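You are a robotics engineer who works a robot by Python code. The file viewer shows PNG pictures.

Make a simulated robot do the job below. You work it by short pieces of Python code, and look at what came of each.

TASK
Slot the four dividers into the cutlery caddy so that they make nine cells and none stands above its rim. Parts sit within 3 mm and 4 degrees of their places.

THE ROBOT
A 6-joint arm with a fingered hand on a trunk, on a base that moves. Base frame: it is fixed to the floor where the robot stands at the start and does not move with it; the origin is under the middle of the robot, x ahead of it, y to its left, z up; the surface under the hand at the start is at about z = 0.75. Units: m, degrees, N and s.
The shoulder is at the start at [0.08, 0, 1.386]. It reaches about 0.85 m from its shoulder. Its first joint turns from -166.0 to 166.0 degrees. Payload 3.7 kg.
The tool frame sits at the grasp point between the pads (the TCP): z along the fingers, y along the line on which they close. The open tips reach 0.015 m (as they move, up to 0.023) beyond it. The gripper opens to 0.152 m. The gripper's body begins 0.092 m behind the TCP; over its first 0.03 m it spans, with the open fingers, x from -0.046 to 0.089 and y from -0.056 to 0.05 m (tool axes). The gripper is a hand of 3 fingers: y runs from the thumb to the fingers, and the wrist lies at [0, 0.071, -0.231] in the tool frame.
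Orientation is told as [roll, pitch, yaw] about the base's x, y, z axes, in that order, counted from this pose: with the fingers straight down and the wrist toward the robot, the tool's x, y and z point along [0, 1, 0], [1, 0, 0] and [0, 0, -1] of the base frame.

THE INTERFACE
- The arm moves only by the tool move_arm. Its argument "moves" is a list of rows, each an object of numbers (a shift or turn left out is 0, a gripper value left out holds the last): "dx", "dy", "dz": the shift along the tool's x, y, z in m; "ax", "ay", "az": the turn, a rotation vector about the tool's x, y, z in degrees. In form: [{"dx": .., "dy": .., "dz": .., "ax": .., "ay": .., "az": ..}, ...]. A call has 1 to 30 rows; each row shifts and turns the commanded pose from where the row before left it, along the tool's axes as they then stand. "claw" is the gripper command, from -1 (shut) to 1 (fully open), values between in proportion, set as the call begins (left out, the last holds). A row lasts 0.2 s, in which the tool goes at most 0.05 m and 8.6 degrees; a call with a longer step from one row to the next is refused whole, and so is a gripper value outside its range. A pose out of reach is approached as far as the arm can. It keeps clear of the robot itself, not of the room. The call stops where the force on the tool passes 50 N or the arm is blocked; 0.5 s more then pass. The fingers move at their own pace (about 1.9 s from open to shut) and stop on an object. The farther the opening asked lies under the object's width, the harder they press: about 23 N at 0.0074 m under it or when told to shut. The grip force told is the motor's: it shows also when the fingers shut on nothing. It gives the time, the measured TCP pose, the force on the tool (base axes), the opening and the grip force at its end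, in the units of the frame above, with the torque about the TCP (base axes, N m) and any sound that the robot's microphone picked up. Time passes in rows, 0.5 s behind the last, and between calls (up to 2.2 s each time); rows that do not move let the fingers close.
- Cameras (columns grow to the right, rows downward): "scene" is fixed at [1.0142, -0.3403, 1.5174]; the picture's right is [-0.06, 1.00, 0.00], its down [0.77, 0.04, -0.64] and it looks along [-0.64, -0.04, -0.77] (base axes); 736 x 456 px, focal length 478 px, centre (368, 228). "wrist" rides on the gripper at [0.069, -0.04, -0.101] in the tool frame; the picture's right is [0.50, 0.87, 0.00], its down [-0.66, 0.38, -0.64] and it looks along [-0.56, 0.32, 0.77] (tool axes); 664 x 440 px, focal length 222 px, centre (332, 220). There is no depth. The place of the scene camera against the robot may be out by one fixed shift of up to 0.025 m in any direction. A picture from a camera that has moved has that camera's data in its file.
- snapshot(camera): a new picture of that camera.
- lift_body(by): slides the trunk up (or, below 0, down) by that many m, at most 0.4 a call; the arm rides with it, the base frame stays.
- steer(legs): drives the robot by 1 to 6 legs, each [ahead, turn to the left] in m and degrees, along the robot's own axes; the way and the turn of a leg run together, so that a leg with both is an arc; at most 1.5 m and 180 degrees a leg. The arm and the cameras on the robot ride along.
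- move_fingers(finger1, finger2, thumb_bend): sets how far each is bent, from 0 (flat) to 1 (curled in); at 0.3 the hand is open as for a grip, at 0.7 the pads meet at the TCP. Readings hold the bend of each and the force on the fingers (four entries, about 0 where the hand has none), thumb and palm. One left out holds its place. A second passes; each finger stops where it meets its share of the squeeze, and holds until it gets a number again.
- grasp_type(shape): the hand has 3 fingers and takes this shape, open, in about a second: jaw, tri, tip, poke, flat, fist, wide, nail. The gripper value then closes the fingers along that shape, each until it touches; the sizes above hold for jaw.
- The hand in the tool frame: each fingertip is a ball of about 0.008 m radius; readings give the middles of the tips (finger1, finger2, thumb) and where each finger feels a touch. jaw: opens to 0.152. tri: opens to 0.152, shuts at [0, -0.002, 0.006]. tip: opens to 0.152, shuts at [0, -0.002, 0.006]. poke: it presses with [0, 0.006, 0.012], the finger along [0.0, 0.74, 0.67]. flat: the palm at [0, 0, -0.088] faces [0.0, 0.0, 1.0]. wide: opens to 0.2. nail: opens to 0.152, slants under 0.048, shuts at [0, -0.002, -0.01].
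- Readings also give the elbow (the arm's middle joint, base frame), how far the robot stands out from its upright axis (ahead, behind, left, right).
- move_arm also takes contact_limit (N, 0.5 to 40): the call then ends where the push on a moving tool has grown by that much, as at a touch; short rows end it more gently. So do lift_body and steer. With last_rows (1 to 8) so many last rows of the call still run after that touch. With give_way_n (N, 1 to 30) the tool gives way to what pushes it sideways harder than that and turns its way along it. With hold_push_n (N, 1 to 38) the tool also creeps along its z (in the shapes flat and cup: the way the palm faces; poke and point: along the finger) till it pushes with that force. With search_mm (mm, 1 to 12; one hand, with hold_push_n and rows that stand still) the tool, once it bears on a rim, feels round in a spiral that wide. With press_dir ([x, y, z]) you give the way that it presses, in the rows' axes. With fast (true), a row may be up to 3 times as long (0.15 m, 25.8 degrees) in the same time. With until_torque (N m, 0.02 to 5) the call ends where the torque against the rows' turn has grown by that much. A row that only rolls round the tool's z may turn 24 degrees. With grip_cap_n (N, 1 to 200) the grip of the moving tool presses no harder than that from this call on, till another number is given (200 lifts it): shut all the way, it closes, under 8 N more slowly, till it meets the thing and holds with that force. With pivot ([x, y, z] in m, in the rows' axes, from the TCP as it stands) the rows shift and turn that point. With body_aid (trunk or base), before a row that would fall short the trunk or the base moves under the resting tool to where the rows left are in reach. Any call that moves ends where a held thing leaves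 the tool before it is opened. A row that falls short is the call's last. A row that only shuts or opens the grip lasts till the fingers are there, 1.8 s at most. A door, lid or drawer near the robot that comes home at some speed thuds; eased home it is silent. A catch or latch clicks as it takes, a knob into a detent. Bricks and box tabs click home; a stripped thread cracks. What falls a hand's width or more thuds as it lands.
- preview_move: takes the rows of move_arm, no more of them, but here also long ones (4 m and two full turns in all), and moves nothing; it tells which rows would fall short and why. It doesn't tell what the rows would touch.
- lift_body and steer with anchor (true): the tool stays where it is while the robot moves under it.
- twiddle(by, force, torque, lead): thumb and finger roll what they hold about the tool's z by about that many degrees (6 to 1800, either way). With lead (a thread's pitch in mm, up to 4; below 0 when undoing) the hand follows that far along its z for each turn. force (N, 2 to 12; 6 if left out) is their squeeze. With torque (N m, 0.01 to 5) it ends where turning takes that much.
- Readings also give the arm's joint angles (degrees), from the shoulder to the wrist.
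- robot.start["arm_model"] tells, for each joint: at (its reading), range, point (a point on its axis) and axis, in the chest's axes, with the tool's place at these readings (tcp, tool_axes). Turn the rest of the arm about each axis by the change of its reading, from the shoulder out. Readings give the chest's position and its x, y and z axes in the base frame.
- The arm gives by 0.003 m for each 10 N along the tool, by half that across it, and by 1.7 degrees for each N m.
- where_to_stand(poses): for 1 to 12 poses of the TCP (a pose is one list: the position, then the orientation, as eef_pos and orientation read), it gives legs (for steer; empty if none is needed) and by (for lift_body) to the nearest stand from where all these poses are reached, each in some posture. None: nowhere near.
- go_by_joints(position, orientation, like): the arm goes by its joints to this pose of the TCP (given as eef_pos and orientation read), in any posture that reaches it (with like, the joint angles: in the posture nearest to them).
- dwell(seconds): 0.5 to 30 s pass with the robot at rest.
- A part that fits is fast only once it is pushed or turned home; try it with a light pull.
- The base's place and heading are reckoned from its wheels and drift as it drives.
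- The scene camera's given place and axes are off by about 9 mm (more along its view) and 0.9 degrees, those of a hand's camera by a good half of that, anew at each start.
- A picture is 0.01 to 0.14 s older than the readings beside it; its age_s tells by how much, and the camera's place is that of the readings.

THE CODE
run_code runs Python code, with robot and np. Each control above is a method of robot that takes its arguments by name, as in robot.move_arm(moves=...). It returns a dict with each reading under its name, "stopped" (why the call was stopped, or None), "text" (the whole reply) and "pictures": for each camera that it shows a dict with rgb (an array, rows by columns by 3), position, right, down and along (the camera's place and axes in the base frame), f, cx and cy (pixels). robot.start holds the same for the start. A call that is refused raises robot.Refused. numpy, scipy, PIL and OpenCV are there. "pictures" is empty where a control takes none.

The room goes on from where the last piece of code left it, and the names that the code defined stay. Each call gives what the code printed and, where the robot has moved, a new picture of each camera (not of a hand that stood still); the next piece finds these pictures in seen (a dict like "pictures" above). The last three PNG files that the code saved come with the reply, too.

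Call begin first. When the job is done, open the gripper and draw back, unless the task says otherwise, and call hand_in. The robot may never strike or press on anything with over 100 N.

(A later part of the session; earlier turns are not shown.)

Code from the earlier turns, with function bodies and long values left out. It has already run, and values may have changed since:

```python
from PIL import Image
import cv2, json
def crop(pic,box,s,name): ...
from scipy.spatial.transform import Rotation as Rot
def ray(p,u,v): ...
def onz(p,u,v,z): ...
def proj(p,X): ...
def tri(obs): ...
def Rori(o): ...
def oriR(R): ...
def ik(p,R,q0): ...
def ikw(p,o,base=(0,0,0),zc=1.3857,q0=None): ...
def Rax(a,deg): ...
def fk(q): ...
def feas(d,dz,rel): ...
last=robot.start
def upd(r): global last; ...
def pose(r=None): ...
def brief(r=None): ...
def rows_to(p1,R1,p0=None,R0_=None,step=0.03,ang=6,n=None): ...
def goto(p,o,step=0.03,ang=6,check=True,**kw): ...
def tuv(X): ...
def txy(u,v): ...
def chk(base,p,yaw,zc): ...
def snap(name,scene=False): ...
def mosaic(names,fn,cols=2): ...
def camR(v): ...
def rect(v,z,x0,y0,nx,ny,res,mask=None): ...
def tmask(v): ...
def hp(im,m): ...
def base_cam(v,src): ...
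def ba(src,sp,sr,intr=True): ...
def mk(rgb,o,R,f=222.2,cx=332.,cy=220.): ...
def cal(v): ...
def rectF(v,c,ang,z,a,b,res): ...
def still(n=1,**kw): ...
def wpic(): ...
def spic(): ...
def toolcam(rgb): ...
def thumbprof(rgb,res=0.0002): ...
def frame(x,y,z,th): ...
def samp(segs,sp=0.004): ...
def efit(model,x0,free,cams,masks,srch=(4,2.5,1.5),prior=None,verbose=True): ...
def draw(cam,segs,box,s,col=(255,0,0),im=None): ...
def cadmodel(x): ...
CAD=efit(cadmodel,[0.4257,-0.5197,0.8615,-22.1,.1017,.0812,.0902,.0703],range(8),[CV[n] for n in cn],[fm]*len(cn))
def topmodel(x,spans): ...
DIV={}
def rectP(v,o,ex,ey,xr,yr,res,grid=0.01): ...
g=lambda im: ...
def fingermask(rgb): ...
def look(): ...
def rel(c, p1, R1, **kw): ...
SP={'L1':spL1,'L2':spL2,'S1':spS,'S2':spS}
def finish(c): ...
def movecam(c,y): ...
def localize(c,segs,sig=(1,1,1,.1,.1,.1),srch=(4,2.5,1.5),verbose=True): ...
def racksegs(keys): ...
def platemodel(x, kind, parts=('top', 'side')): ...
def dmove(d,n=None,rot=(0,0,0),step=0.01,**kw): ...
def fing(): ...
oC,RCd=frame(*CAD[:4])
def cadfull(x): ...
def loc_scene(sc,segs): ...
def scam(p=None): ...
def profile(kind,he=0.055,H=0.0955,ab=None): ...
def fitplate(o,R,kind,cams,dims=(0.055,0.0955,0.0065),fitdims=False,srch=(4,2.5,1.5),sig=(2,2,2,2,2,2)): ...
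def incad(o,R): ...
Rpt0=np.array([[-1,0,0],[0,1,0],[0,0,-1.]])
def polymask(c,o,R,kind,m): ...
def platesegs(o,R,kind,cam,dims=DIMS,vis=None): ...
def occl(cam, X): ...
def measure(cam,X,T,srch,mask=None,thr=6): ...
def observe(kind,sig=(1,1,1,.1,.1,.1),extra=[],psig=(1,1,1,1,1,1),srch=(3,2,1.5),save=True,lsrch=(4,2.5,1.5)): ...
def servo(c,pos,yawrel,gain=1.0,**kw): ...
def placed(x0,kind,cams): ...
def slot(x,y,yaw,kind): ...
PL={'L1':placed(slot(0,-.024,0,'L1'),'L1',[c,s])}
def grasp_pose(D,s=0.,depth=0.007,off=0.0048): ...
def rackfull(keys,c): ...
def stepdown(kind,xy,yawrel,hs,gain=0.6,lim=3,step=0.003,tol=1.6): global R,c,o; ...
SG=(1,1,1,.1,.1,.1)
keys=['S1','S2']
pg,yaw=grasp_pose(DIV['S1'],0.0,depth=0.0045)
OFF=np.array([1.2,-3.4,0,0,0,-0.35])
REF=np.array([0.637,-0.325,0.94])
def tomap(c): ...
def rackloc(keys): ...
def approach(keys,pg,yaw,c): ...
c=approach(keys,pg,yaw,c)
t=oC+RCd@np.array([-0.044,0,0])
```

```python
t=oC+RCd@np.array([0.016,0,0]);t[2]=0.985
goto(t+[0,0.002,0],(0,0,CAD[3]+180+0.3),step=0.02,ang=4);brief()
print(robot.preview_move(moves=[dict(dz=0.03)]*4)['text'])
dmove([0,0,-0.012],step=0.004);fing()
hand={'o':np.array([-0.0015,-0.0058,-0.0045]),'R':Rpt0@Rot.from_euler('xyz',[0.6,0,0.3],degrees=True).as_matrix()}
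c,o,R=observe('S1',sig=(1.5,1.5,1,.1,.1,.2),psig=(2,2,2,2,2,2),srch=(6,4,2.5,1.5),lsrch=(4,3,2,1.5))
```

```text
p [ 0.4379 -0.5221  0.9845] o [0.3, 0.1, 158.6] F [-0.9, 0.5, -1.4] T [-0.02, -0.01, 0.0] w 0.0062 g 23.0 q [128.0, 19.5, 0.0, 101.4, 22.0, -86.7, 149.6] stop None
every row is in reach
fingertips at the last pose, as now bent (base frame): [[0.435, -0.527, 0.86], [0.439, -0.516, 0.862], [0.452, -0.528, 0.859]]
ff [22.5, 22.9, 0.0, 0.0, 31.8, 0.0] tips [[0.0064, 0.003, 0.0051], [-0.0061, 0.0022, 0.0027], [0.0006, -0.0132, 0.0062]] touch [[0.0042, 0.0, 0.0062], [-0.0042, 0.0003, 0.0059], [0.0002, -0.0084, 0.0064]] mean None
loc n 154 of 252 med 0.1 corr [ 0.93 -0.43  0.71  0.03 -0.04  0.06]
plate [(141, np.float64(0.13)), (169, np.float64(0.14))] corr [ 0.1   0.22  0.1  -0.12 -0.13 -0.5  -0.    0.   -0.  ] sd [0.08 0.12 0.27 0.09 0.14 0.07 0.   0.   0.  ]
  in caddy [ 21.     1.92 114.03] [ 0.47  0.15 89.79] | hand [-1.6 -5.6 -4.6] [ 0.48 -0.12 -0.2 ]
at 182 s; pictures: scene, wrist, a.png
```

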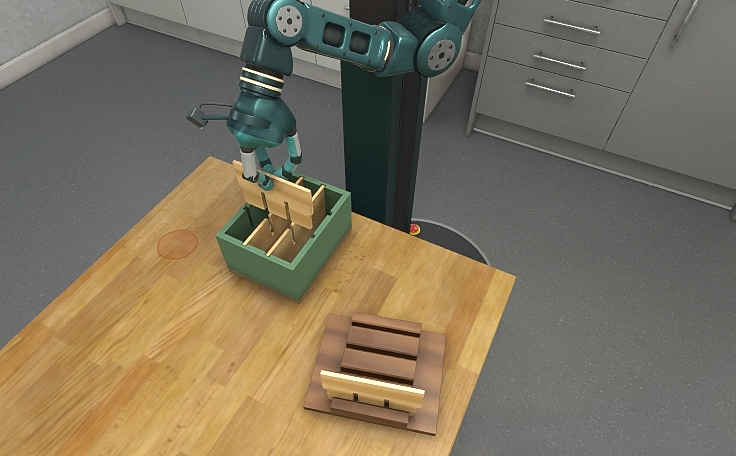

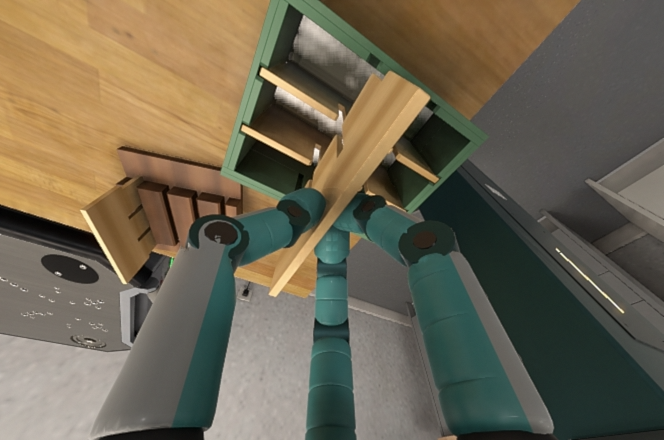

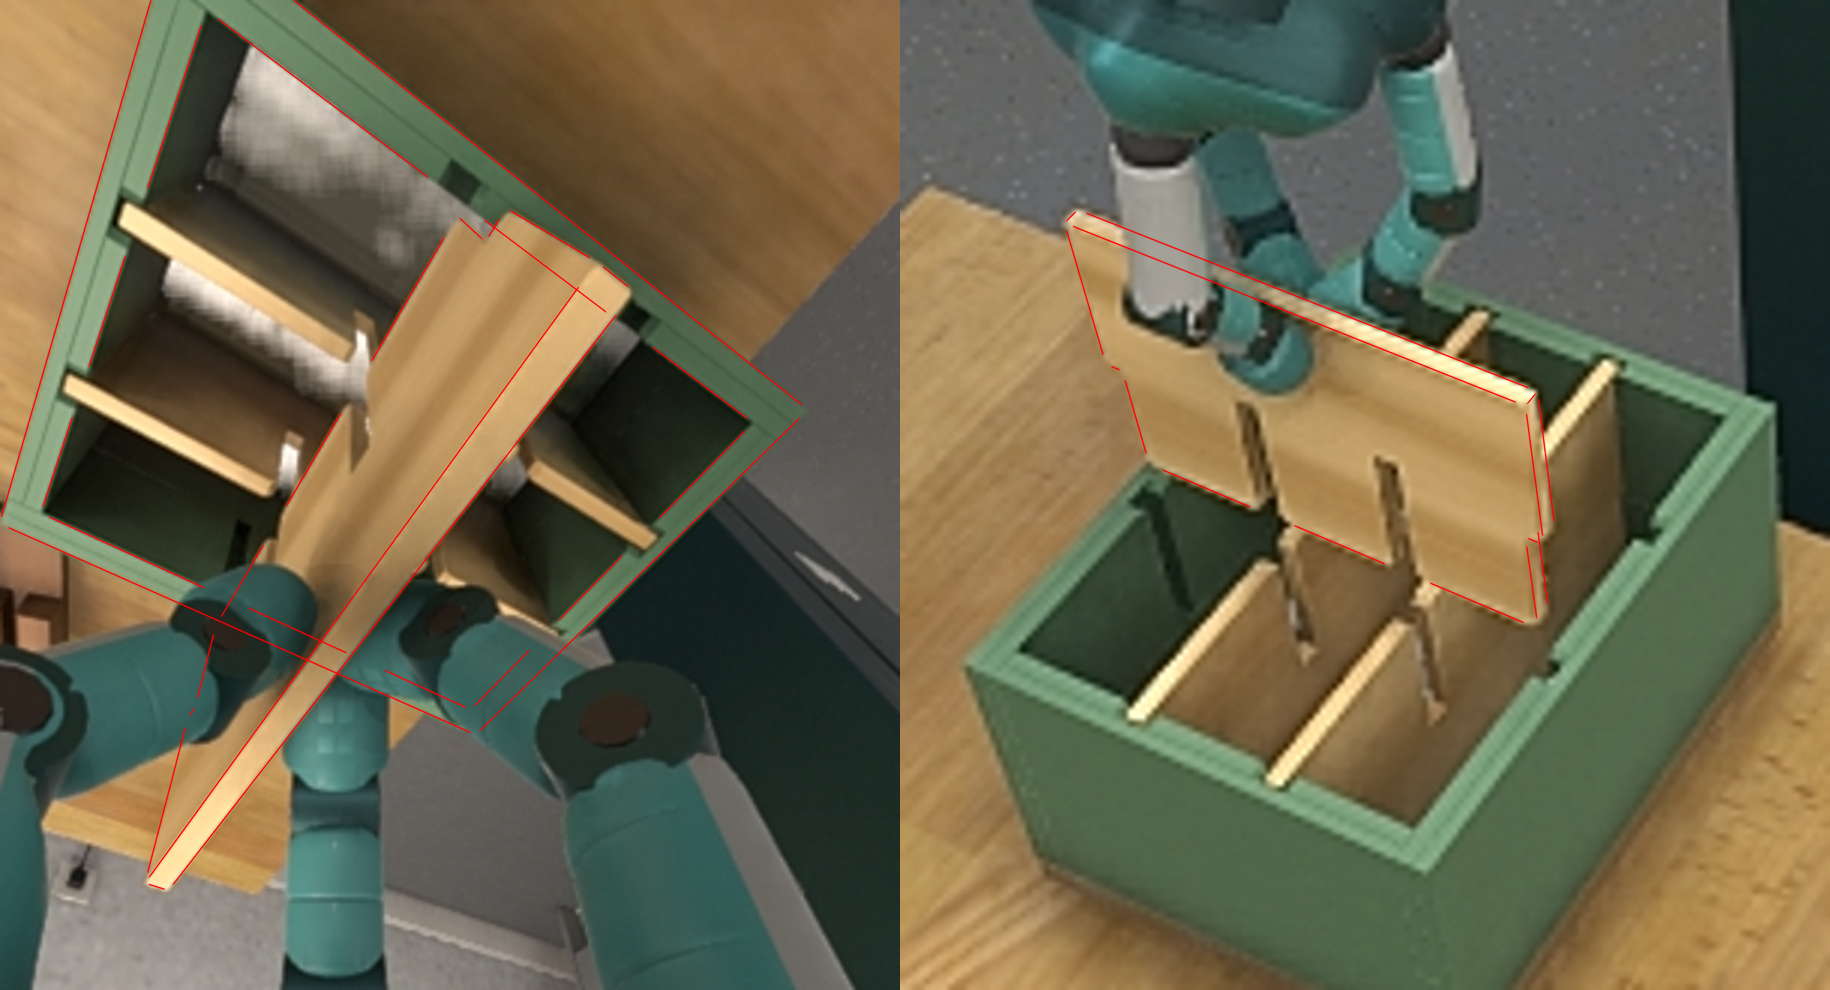

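```python
s=scam();Image.fromarray(rectP(s,o-R[:,1]*0.003,R[:,0],R[:,2],(-.09,.09),(-.105,.01),0.0002)).save('b.png')
EXTRA=topmodel(PL['L1'],SP['L1'])+topmodel(PL['L2'],SP['L2'])
servo(c,(22,0,106),90,gain=0.85,step=0.004);c,o,R=observe('S1',sig=SG)
stepdown('S1',(22,0),90,[100],gain=0.6)
```

```text
p [ 0.44   -0.5245  0.9663] o [0.0, 0.5, 158.4] F [-0.4, 0.6, 0.2] T [0.0, -0.02, -0.01] w 0.0062 g 22.5 q [128.3, 18.6, 0.0, 98.2, 22.6, -82.7, 148.0] stop None
loc n 158 of 252 med 0.09 corr [ 0.33  0.57 -0.04  0.02 -0.01  0.05]
plate [(142, np.float64(0.14)), (168, np.float64(0.13))] corr [ 0.02  0.05 -0.16 -0.03  0.18  0.05 -0.    0.   -0.  ] sd [0.08 0.12 0.28 0.09 0.13 0.07 0.   0.   0.  ]
  in caddy [ 22.02   0.66 106.97] [-0.08  0.13 89.8 ] | hand [-1.6 -5.5 -4.4] [ 0.46  0.06 -0.15]
p [ 0.4415 -0.5251  0.9574] o [-0.1, 0.3, 158.9] F [0.1, -0.5, 0.2] T [-0.02, -0.04, -0.01] w 0.0062 g 22.8 q [128.3, 18.5, 0.0, 96.6, 22.9, -81.6, 147.2] stop None
loc n 159 of 252 med 0.11 corr [-0.26 -0.53  0.18  0.03 -0.05 -0.  ]
plate [(142, np.float64(0.17)), (168, np.float64(0.15))] corr [ 0.01 -0.09  0.28  0.01 -0.02  0.   -0.    0.   -0.  ] sd [0.08 0.12 0.27 0.09 0.14 0.07 0.   0.   0.  ]
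  in caddy [22.72  0.6  99.5 ] [ 0.21 -0.03 90.15] | hand [-1.6 -5.6 -4.7] [ 0.46  0.04 -0.15]
at 185 s; pictures: scene, wrist, b.png, a.png
```

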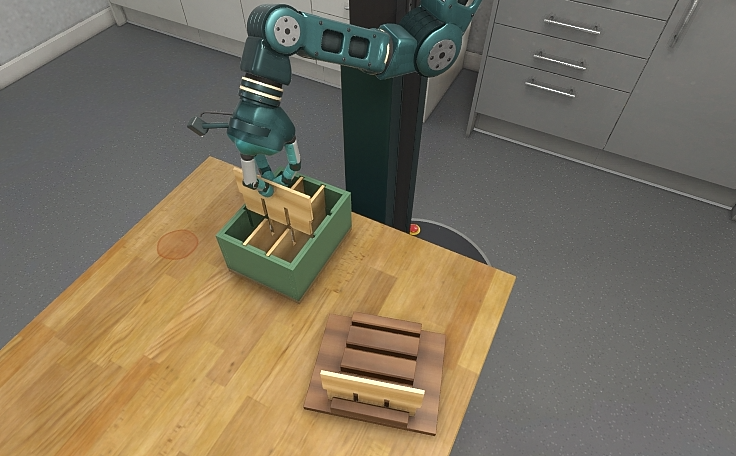

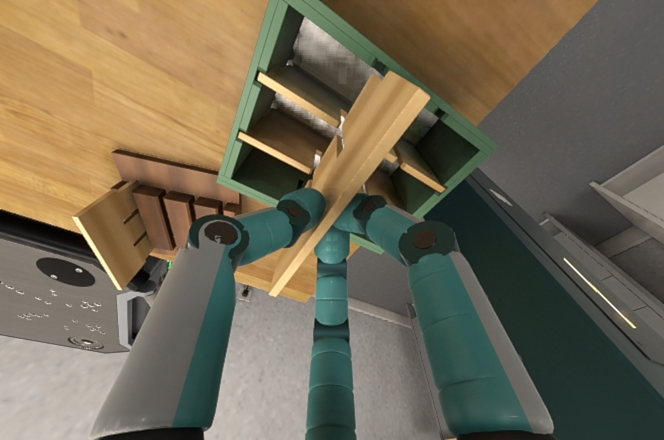

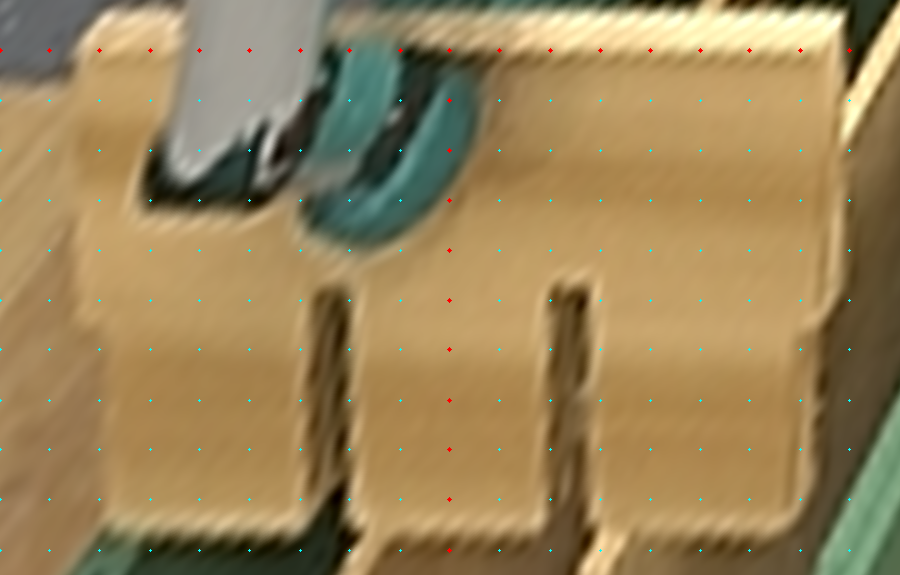

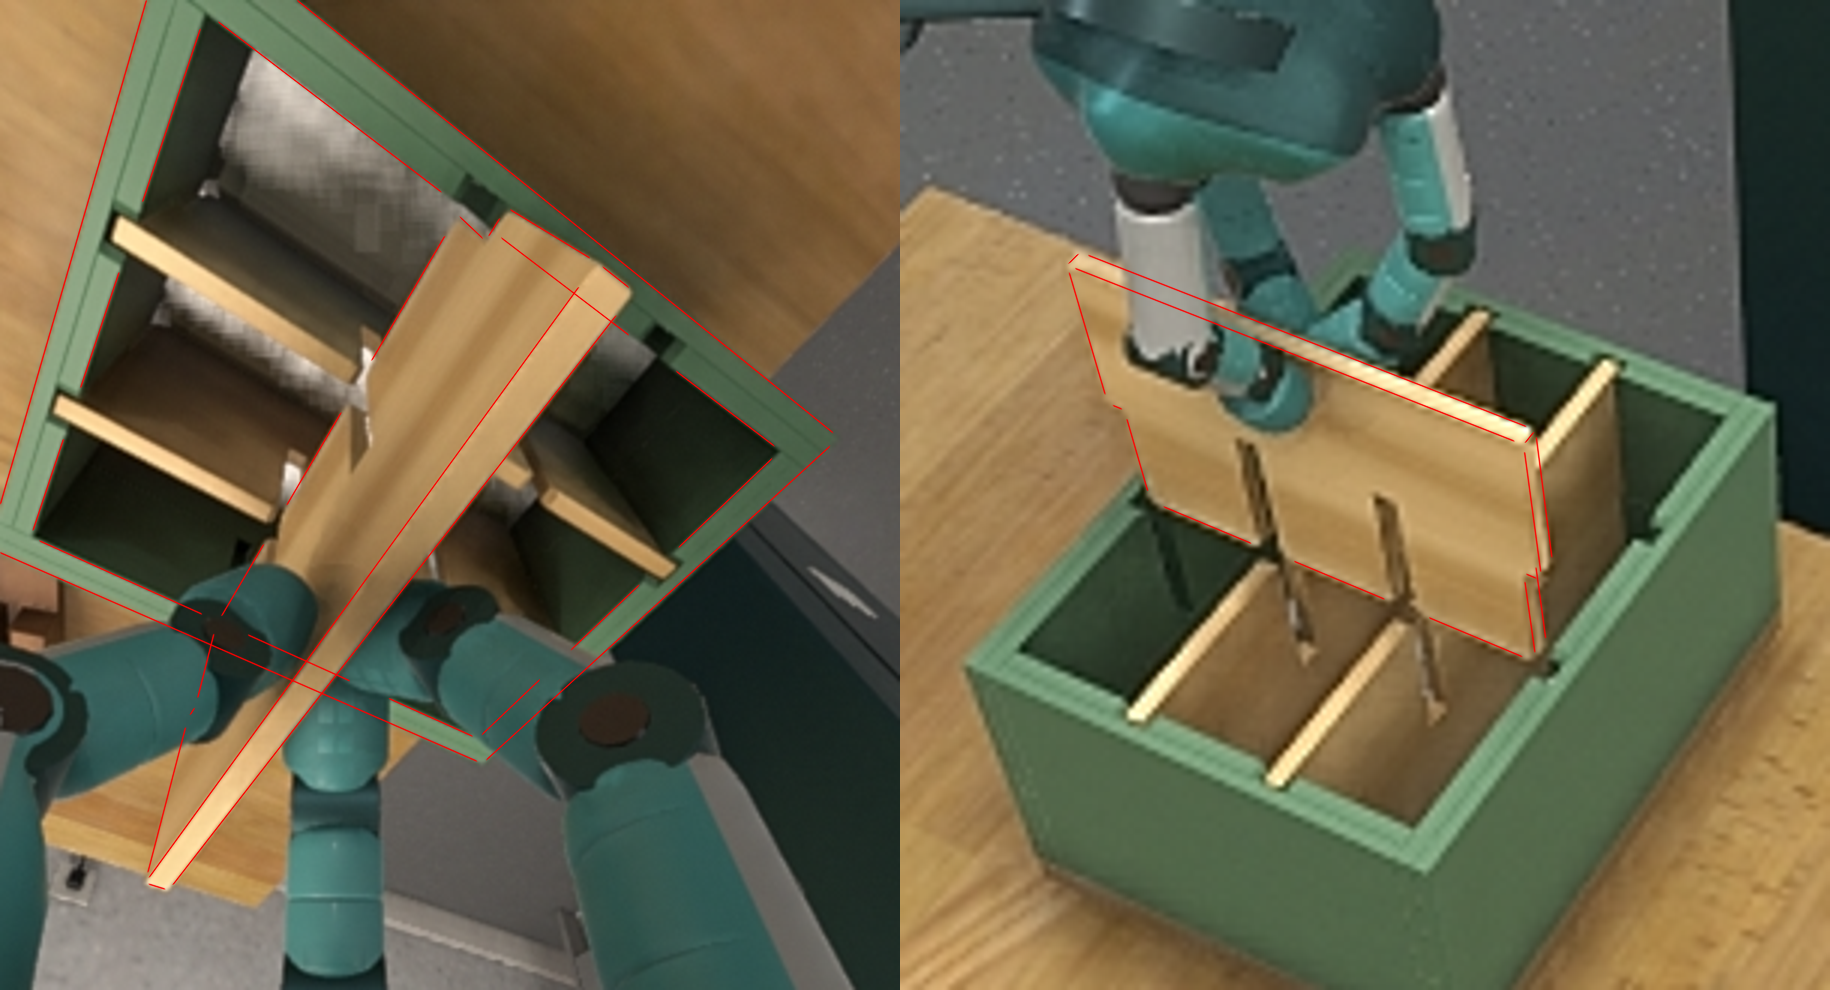

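```python
if stepdown('S1',(22,0),90,[86,62],gain=0.6,lim=3.5):
    stepdown('S1',(22,0),90,[50,36],gain=0.5,lim=4)
fing()
```

```text
p [ 0.4399 -0.5257  0.945 ] o [-0.1, 0.3, 158.9] F [0.1, -0.3, 0.1] T [-0.02, 0.0, 0.03] w 0.0063 g 23.4 q [128.4, 17.8, 0.0, 94.6, 23.1, -79.1, 146.0] stop None
loc n 161 of 252 med 0.11 corr [ 0.06 -0.5   1.01 -0.01 -0.03  0.06]
plate [(141, np.float64(0.15)), (162, np.float64(0.13))] corr [-0.05  0.02 -0.01  0.01 -0.19 -0.08 -0.    0.    0.  ] sd [0.08 0.11 0.23 0.09 0.14 0.07 0.   0.   0.  ]
  in caddy [22.36  0.11 85.81] [ 0.24 -0.34 89.99] | hand [-1.6 -5.6 -4.7] [ 0.48 -0.16 -0.22]
p [ 0.4391 -0.5244  0.9207] o [0.4, 0.5, 158.8] F [-0.8, -0.4, -1.1] T [-0.01, -0.01, -0.01] w 0.0063 g 23.1 q [128.3, 16.7, 0.0, 91.0, 23.3, -74.3, 144.0] stop None
loc n 150 of 252 med 0.12 corr [ 1.01  0.49  0.07 -0.02 -0.04 -0.04]
plate [(133, np.float64(0.13)), (144, np.float64(0.09))] corr [-0.01  0.07 -0.22 -0.03 -0.01 -0.03 -0.    0.   -0.  ] sd [0.08 0.13 0.29 0.09 0.16 0.08 0.   0.   0.  ]
  in caddy [22.04  0.02 61.53] [-0.02  0.05 89.93] | hand [-1.6 -5.5 -4.5] [ 0.45 -0.16 -0.25]
p [ 0.4406 -0.5233  0.9084] o [0.4, 0.5, 158.8] F [-0.6, -0.7, -0.2] T [-0.01, 0.0, -0.01] w 0.0063 g 22.5 q [128.2, 16.3, 0.0, 89.1, 23.6, -72.2, 143.2] stop None
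loc n 147 of 252 med 0.14 corr [ 0.35  0.18  0.72  0.   -0.01 -0.04]
plate [(128, np.float64(0.14)), (139, np.float64(0.09))] corr [ 0.01 -0.08  0.22  0.05  0.12  0.05  0.    0.   -0.  ] sd [0.08 0.12 0.29 0.1  0.17 0.08 0.   0.   0.  ]
  in caddy [22.09  1.1  50.56] [ 0.03  0.27 89.97] | hand [-1.6 -5.6 -4.7] [ 0.5  -0.05 -0.2 ]
p [ 0.4418 -0.5242  0.8958] o [-0.1, 0.7, 158.6] F [-0.1, 0.3, -0.9] T [-0.02, 0.03, 0.02] w 0.0063 g 23.3 q [128.4, 16.2, 0.0, 86.3, 24.4, -69.7, 141.8] stop None
loc n 141 of 252 med 0.17 corr [ 0.9  -0.12 -0.43  0.02 -0.04  0.01]
plate [(120, np.float64(0.1)), (125, np.float64(0.08))] corr [ 0.01 -0.05  0.17  0.07  0.04  0.   -0.    0.   -0.  ] sd [0.08 0.12 0.27 0.1  0.19 0.09 0.   0.   0.  ]
  in caddy [22.58  0.44 37.36] [-0.03 -0.08 89.99] | hand [-1.6 -5.7 -4.9] [ 0.57 -0.   -0.2 ]
ff [22.7, 22.9, 0.0, 0.0, 32.1, 0.0] tips [[0.0064, 0.003, 0.0051], [-0.0061, 0.0022, 0.0027], [0.0006, -0.0132, 0.0062]] touch [[0.0035, -0.0002, 0.0059], [-0.0041, -0.0002, 0.0057], [0.0001, -0.0085, 0.0063]] mean None
at 191 s; pictures: scene, wrist, a.png
```

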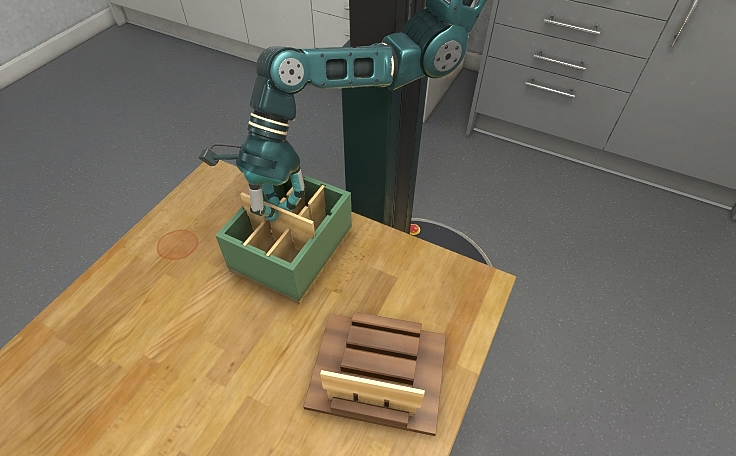

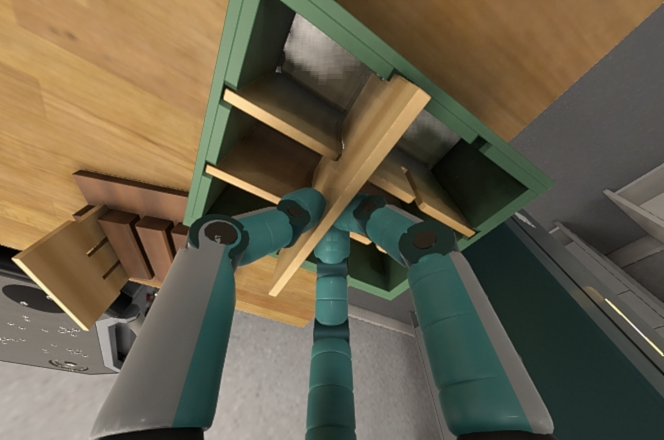

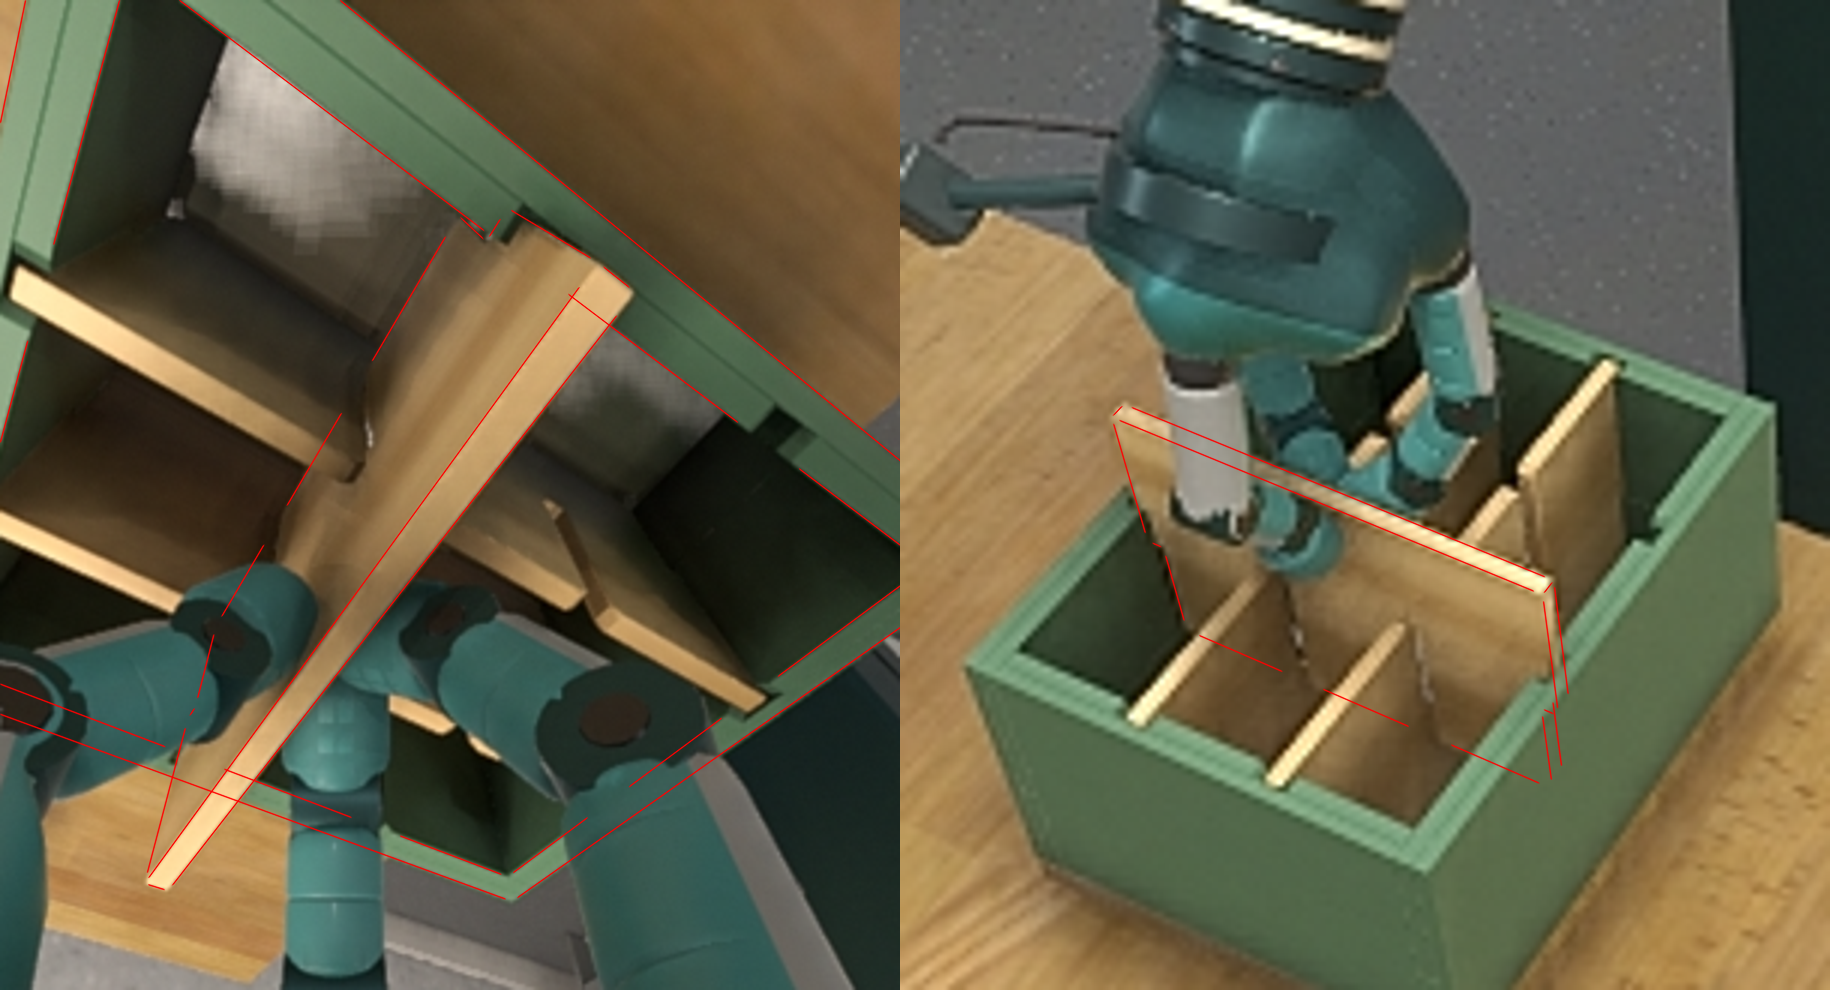

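```python
ok=stepdown('S1',(22,0),90,[18,7],gain=0.5,lim=4);fing()
```

```text
p [ 0.4402 -0.5248  0.8763] o [0.0, 0.6, 158.6] F [0.0, -0.6, -0.9] T [-0.03, -0.01, -0.01] w 0.0063 g 23.2 q [128.5, 16.0, 0.0, 82.3, 25.2, -65.9, 139.8] stop None
loc n 141 of 252 med 0.2 corr [-0.02 -1.13  0.09  0.01 -0.07  0.06]
plate [(113, np.float64(0.09)), (109, np.float64(0.1))] corr [ 0.01  0.18 -0.39 -0.07 -0.03  0.01 -0.    0.   -0.  ] sd [0.09 0.16 0.38 0.12 0.28 0.11 0.   0.   0.  ]
  in caddy [21.87 -0.21 17.6 ] [-0.16 -0.04 90.  ] | hand [-1.6 -5.5 -4.5] [ 0.5  -0.03 -0.19]
p [ 0.4411 -0.5253  0.8648] o [0.0, 0.6, 158.6] F [1.1, -0.5, -0.2] T [0.0, 0.03, -0.01] w 0.0063 g 23.3 q [128.5, 16.2, 0.0, 79.8, 25.6, -63.8, 138.7] stop None
loc n 137 of 252 med 0.14 corr [ 0.87 -0.41  1.03  0.    0.03  0.03]
plate [(101, np.float64(0.08)), (93, np.float64(0.07))] corr [-0.02  0.34 -0.83 -0.07  0.36  0.16 -0.    0.    0.  ] sd [0.1  0.17 0.43 0.13 0.3  0.12 0.   0.   0.  ]
  in caddy [21.85 -0.27  6.27] [-0.27  0.23 90.19] | hand [-1.6 -5.1 -3.7] [ 0.43  0.32 -0.03]
ff [23.4, 23.0, 0.0, 0.1, 32.1, 0.1] tips [[0.0064, 0.003, 0.0051], [-0.0061, 0.0022, 0.0027], [0.0006, -0.0132, 0.0062]] touch [[0.0042, 0.0003, 0.006], [-0.0042, 0.0001, 0.0059], [-0.0003, -0.0082, 0.0063]] mean None
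at 194 s; pictures: scene, wrist, a.png
```

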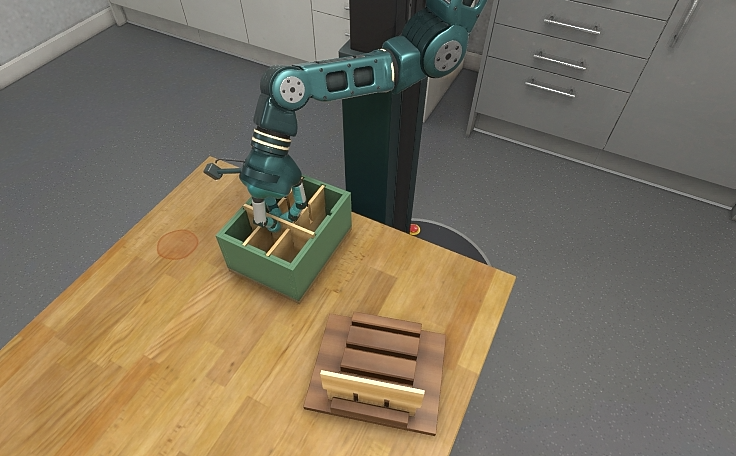

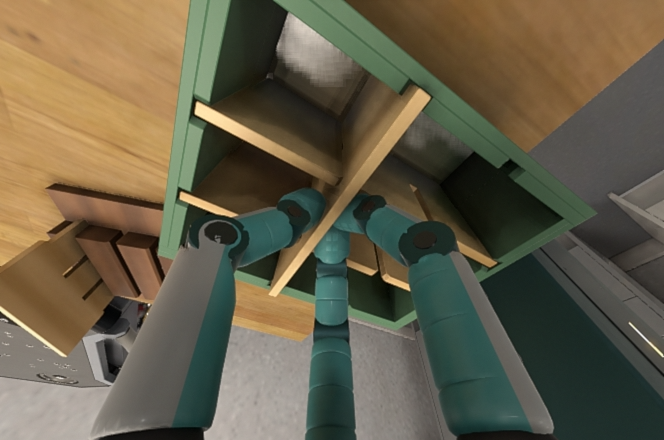

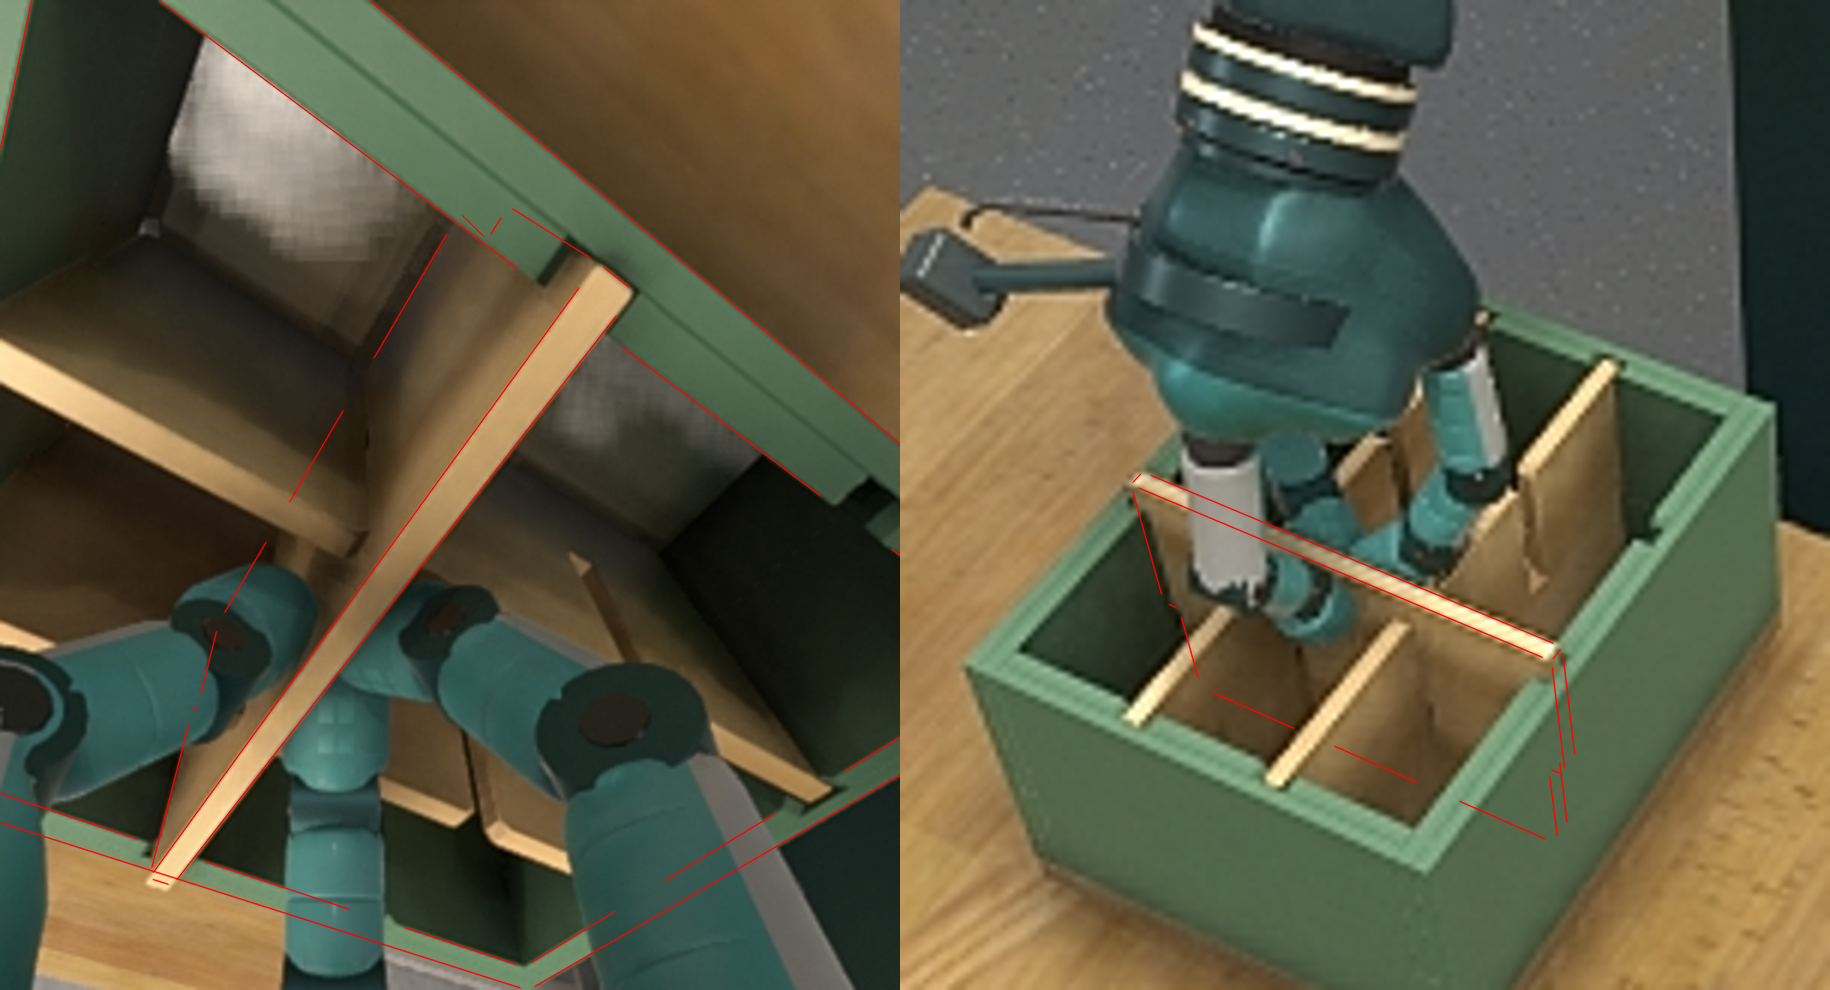

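```python
r=still(2,claw=-0.85);brief();fing();print([l for l in r['text'].split('\n') if 'sound' in l or 'heard' in l])
dmove([0,0,0.02],step=0.004,contact_limit=4);brief();fing()
still(1,claw=-0.68)
dmove([0,0,0.06],step=0.02);brief()
c=localize(tomap(look()),cadmodel(CAD));s=scam();s['mask']=None
PL['L1']=placed(slot(0,-.024,0,'L1'),'L1',[c,s]);PL['L2']=placed(slot(0,.024,180,'L2'),'L2',[c,s]);PL['S1']=placed(slot(.022,0,90,'S1'),'S1',[c,s])
crop(c,(180,0,560,300),3,'a.png')
```

```text
p [ 0.4394 -0.5253  0.8651] o [0.0, 0.6, 158.6] F [-0.5, 2.8, 1.1] T [0.01, 0.05, -0.03] w 0.0123 g 0.2 q [128.5, 16.1, 0.0, 79.9, 25.6, -63.8, 138.8] stop None
ff [4.8, 0.9, 0.1, 0.1, 1.1, 0.0] tips [[0.0069, 0.0035, 0.0047], [-0.0081, 0.0042, 0.0037], [0.0008, -0.0163, 0.0064]] touch [[0.0136, 0.0041, 0.0041], [-0.0042, 0.0005, 0.0038], [-0.0008, -0.0082, 0.0063]] mean [-0.45, 1.6, 0.37]
[]
p [ 0.4397 -0.5268  0.8856] o [0.0, 0.7, 158.6] F [-0.3, -0.8, -1.0] T [-0.01, -0.01, -0.02] w 0.0108 g 0.1 q [128.6, 16.1, 0.0, 83.9, 24.9, -67.5, 140.5] stop None
ff [1.1, 1.5, 0.1, 0.0, 2.2, 0.1] tips [[0.0083, 0.005, 0.0049], [-0.007, 0.0045, 0.0044], [0.0002, -0.0147, 0.0057]] touch [[0.0067, -0.0012, 0.005], [-0.006, -0.0021, 0.0044], [-0.0003, -0.0089, 0.006]] mean None
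p [ 0.4376 -0.5261  0.9453] o [0.0, 0.7, 158.6] F [0.5, 0.4, -0.3] T [0.0, 0.0, -0.02] w 0.0255 g 0.0 q [128.7, 17.5, 0.0, 95.2, 23.4, -79.1, 145.8] stop None
loc n 185 of 252 med 0.11 corr [ 0.66 -0.26  1.34  0.02 -0.02 -0.03]
L1 in caddy [ -0.36 -23.75  -0.99] yaw 0.08 pitch -0.33
L2 in caddy [-0.29 24.2  -0.87] yaw 179.99 pitch 0.05
S1 in caddy [21.92  0.68 -1.78] yaw 90.02 pitch 0.09
at 199 s; pictures: scene, wrist, a.png
```

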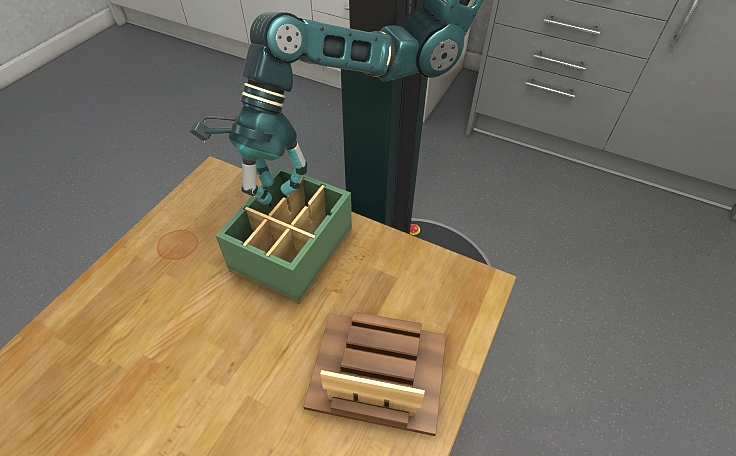

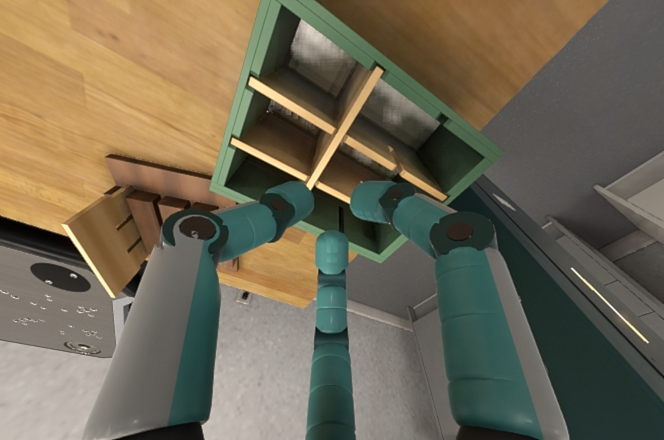

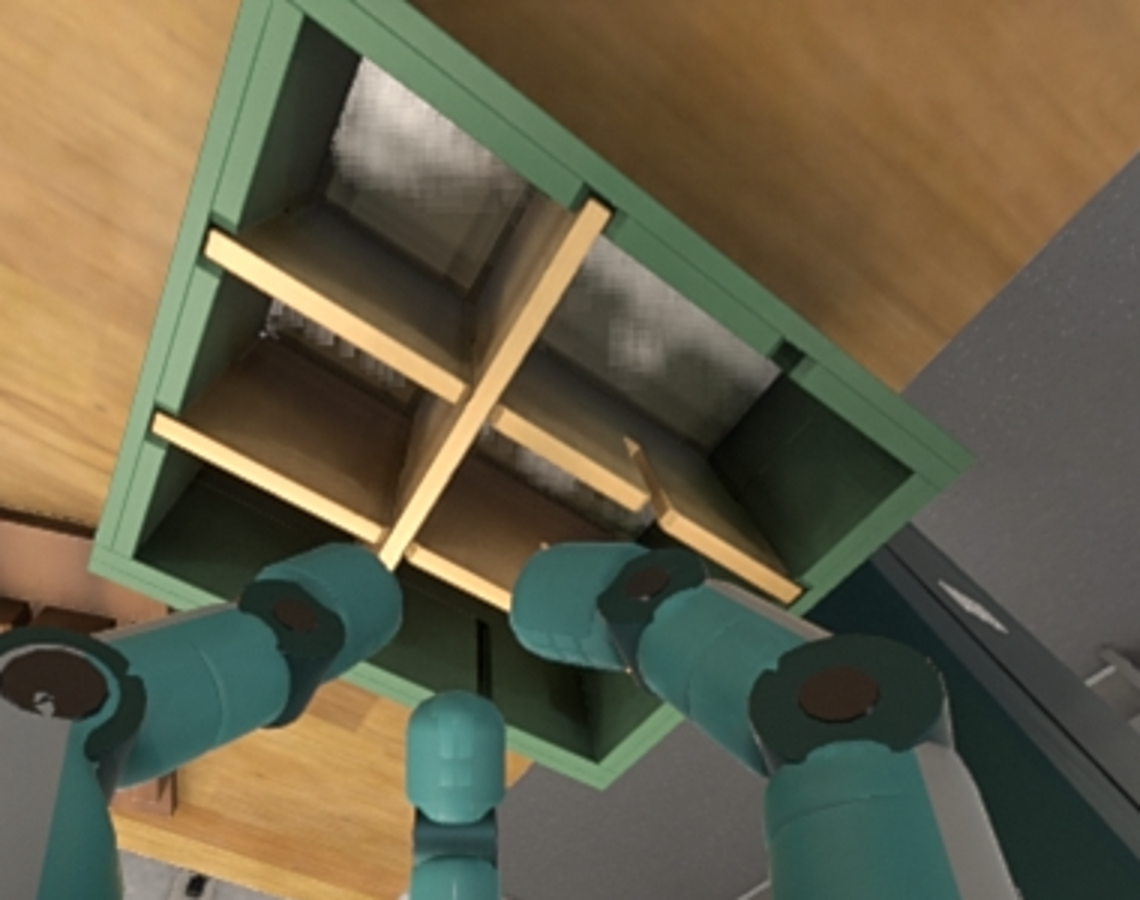

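```python
keys=['S2']
pg,yaw=grasp_pose(DIV['S2'],0.0,depth=0.0045)
goto([0.55,-0.44,0.96],(0,0,168));
goto(pg+[-0.001,0.003,0.075],(0,0,yaw+0.3));brief()
c=rackloc(keys);print(c['pt']-pg,oriR(c['Rt']))
c=approach(keys,pg,yaw,c)
```

```text
p [ 0.7203 -0.3304  0.9315] o [-0.3, 0.0, 174.7] F [0.1, 0.0, -0.6] T [-0.03, -0.02, 0.0] w 0.0255 g 0.0 q [88.8, 40.3, 0.0, 52.7, 10.3, -54.0, 164.3] stop None
loc n 90 of 140 med 0.05 corr [-1.17 -0.74  0.52 -0.03  0.02 -0.03]
[ 0.0015 -0.0011  0.076 ] [ -0.3049   0.0921 174.1386]
p [ 0.7183 -0.3295  0.878 ] o [0.1, 0.3, 174.3] F [-0.6, -0.5, 0.3] T [-0.02, -0.02, 0.06] w 0.0255 g 0.0 q [88.6, 43.2, 0.0, 35.0, 12.5, -39.3, 161.0] stop None
loc n 128 of 140 med 0.12 corr [-0.64  0.37  0.4  -0.03 -0.   -0.16]
[-0.0004 -0.      0.0235] [  0.0221   0.2087 173.8374]
p [ 0.7179 -0.3293  0.8592] o [0.0, 0.3, 174.3] F [-0.1, 0.3, 0.0] T [-0.02, 0.0, 0.05] w 0.0255 g 0.2 q [88.5, 53.1, 0.0, 8.6, 20.1, -23.4, 152.1] stop None
loc n 130 of 140 med 0.11 corr [-1.48 -0.06 -0.   -0.03  0.02 -0.08]
[-0.0017  0.0006  0.0044] [  0.0043   0.2817 173.8408]
ff [0.0, 0.1, 0.1, 0.1, 0.0, 0.0] tips [[0.0176, 0.0101, 0.0064], [-0.0178, 0.0108, 0.0062], [-0.0001, -0.0213, 0.0057]] touch None mean None
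at 206 s; pictures: scene, wrist, a.png
```

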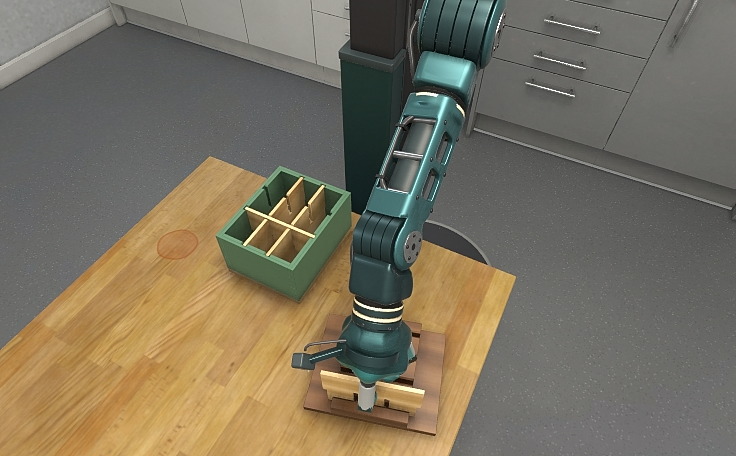

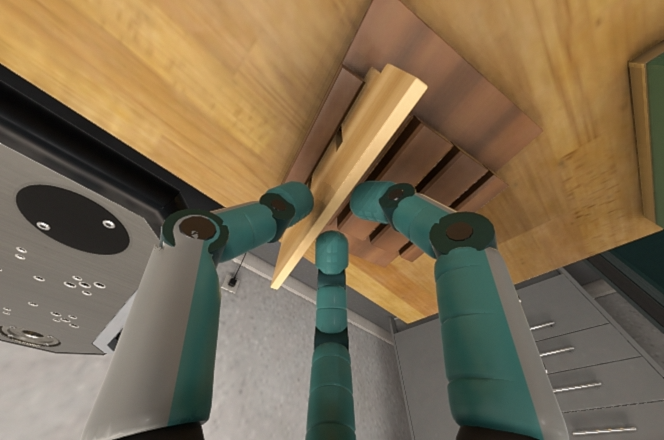

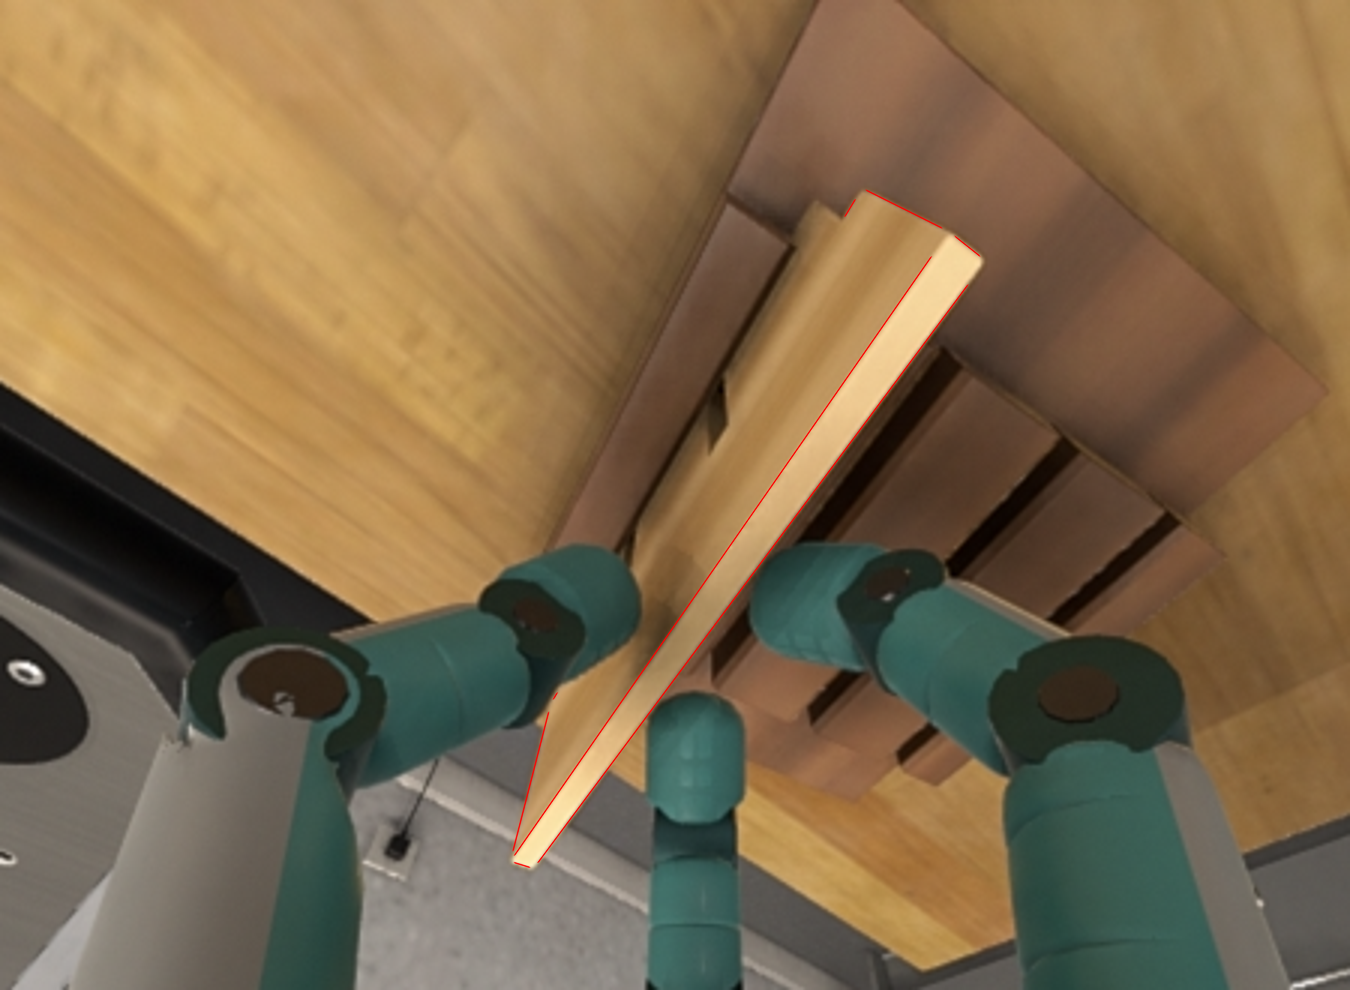

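```python
dmove([0,0,0.09],step=0.01);brief()
upd(robot.lift_body(by=-0.05));brief()
c=rackloc(keys);print(c['pt']-pg,oriR(c['Rt']))
c=approach(keys,pg,yaw,c)
```

```text
p [ 0.7176 -0.3289  0.9475] o [0.0, 0.4, 174.3] F [0.3, 0.5, 0.6] T [0.0, -0.03, 0.0] w 0.0255 g 0.1 q [88.5, 39.3, 0.0, 58.3, 9.3, -58.3, 165.8] stop None
p [ 0.717  -0.3285  0.9003] o [0.0, 0.3, 174.3] F [-0.1, 0.0, 0.2] T [0.03, 0.02, 0.03] w 0.0255 g 0.0 q [88.4, 39.4, 0.0, 58.3, 9.2, -58.4, 165.9] stop None
loc n 109 of 140 med 0.07 corr [ 0.29 -0.87  0.88 -0.04 -0.   -0.11]
[-0.0011  0.0012  0.0447] [ -0.1453   0.1635 173.8899]
p [ 0.7183 -0.3297  0.8761] o [0.5, -0.2, 174.3] F [-0.1, -0.4, -0.1] T [-0.02, -0.03, 0.01] w 0.0255 g 0.0 q [88.3, 40.1, 0.0, 52.0, 9.1, -53.2, 164.9] stop None
loc n 129 of 140 med 0.11 corr [-0.24 -0.56  0.71 -0.03  0.   -0.14]
[-0.0008 -0.0003  0.0218] [  0.5021  -0.1668 173.9051]
p [ 0.718  -0.3289  0.8549] o [-0.1, -0.1, 174.4] F [0.5, -0.4, 0.1] T [-0.02, -0.01, -0.03] w 0.0255 g 0.0 q [88.5, 41.2, 0.0, 44.9, 10.8, -47.3, 163.3] stop None
loc n 127 of 140 med 0.09 corr [-0.75 -0.48  0.68 -0.05 -0.02 -0.14]
[ 0.0001 -0.     -0.0004] [ -0.151    0.0368 173.8648]
ff [0.0, 0.1, 0.1, 0.0, 0.1, 0.0] tips [[0.0176, 0.0101, 0.0064], [-0.0178, 0.0108, 0.0062], [-0.0001, -0.0213, 0.0057]] touch None mean None
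at 211 s; pictures: scene, wrist, a.png
```

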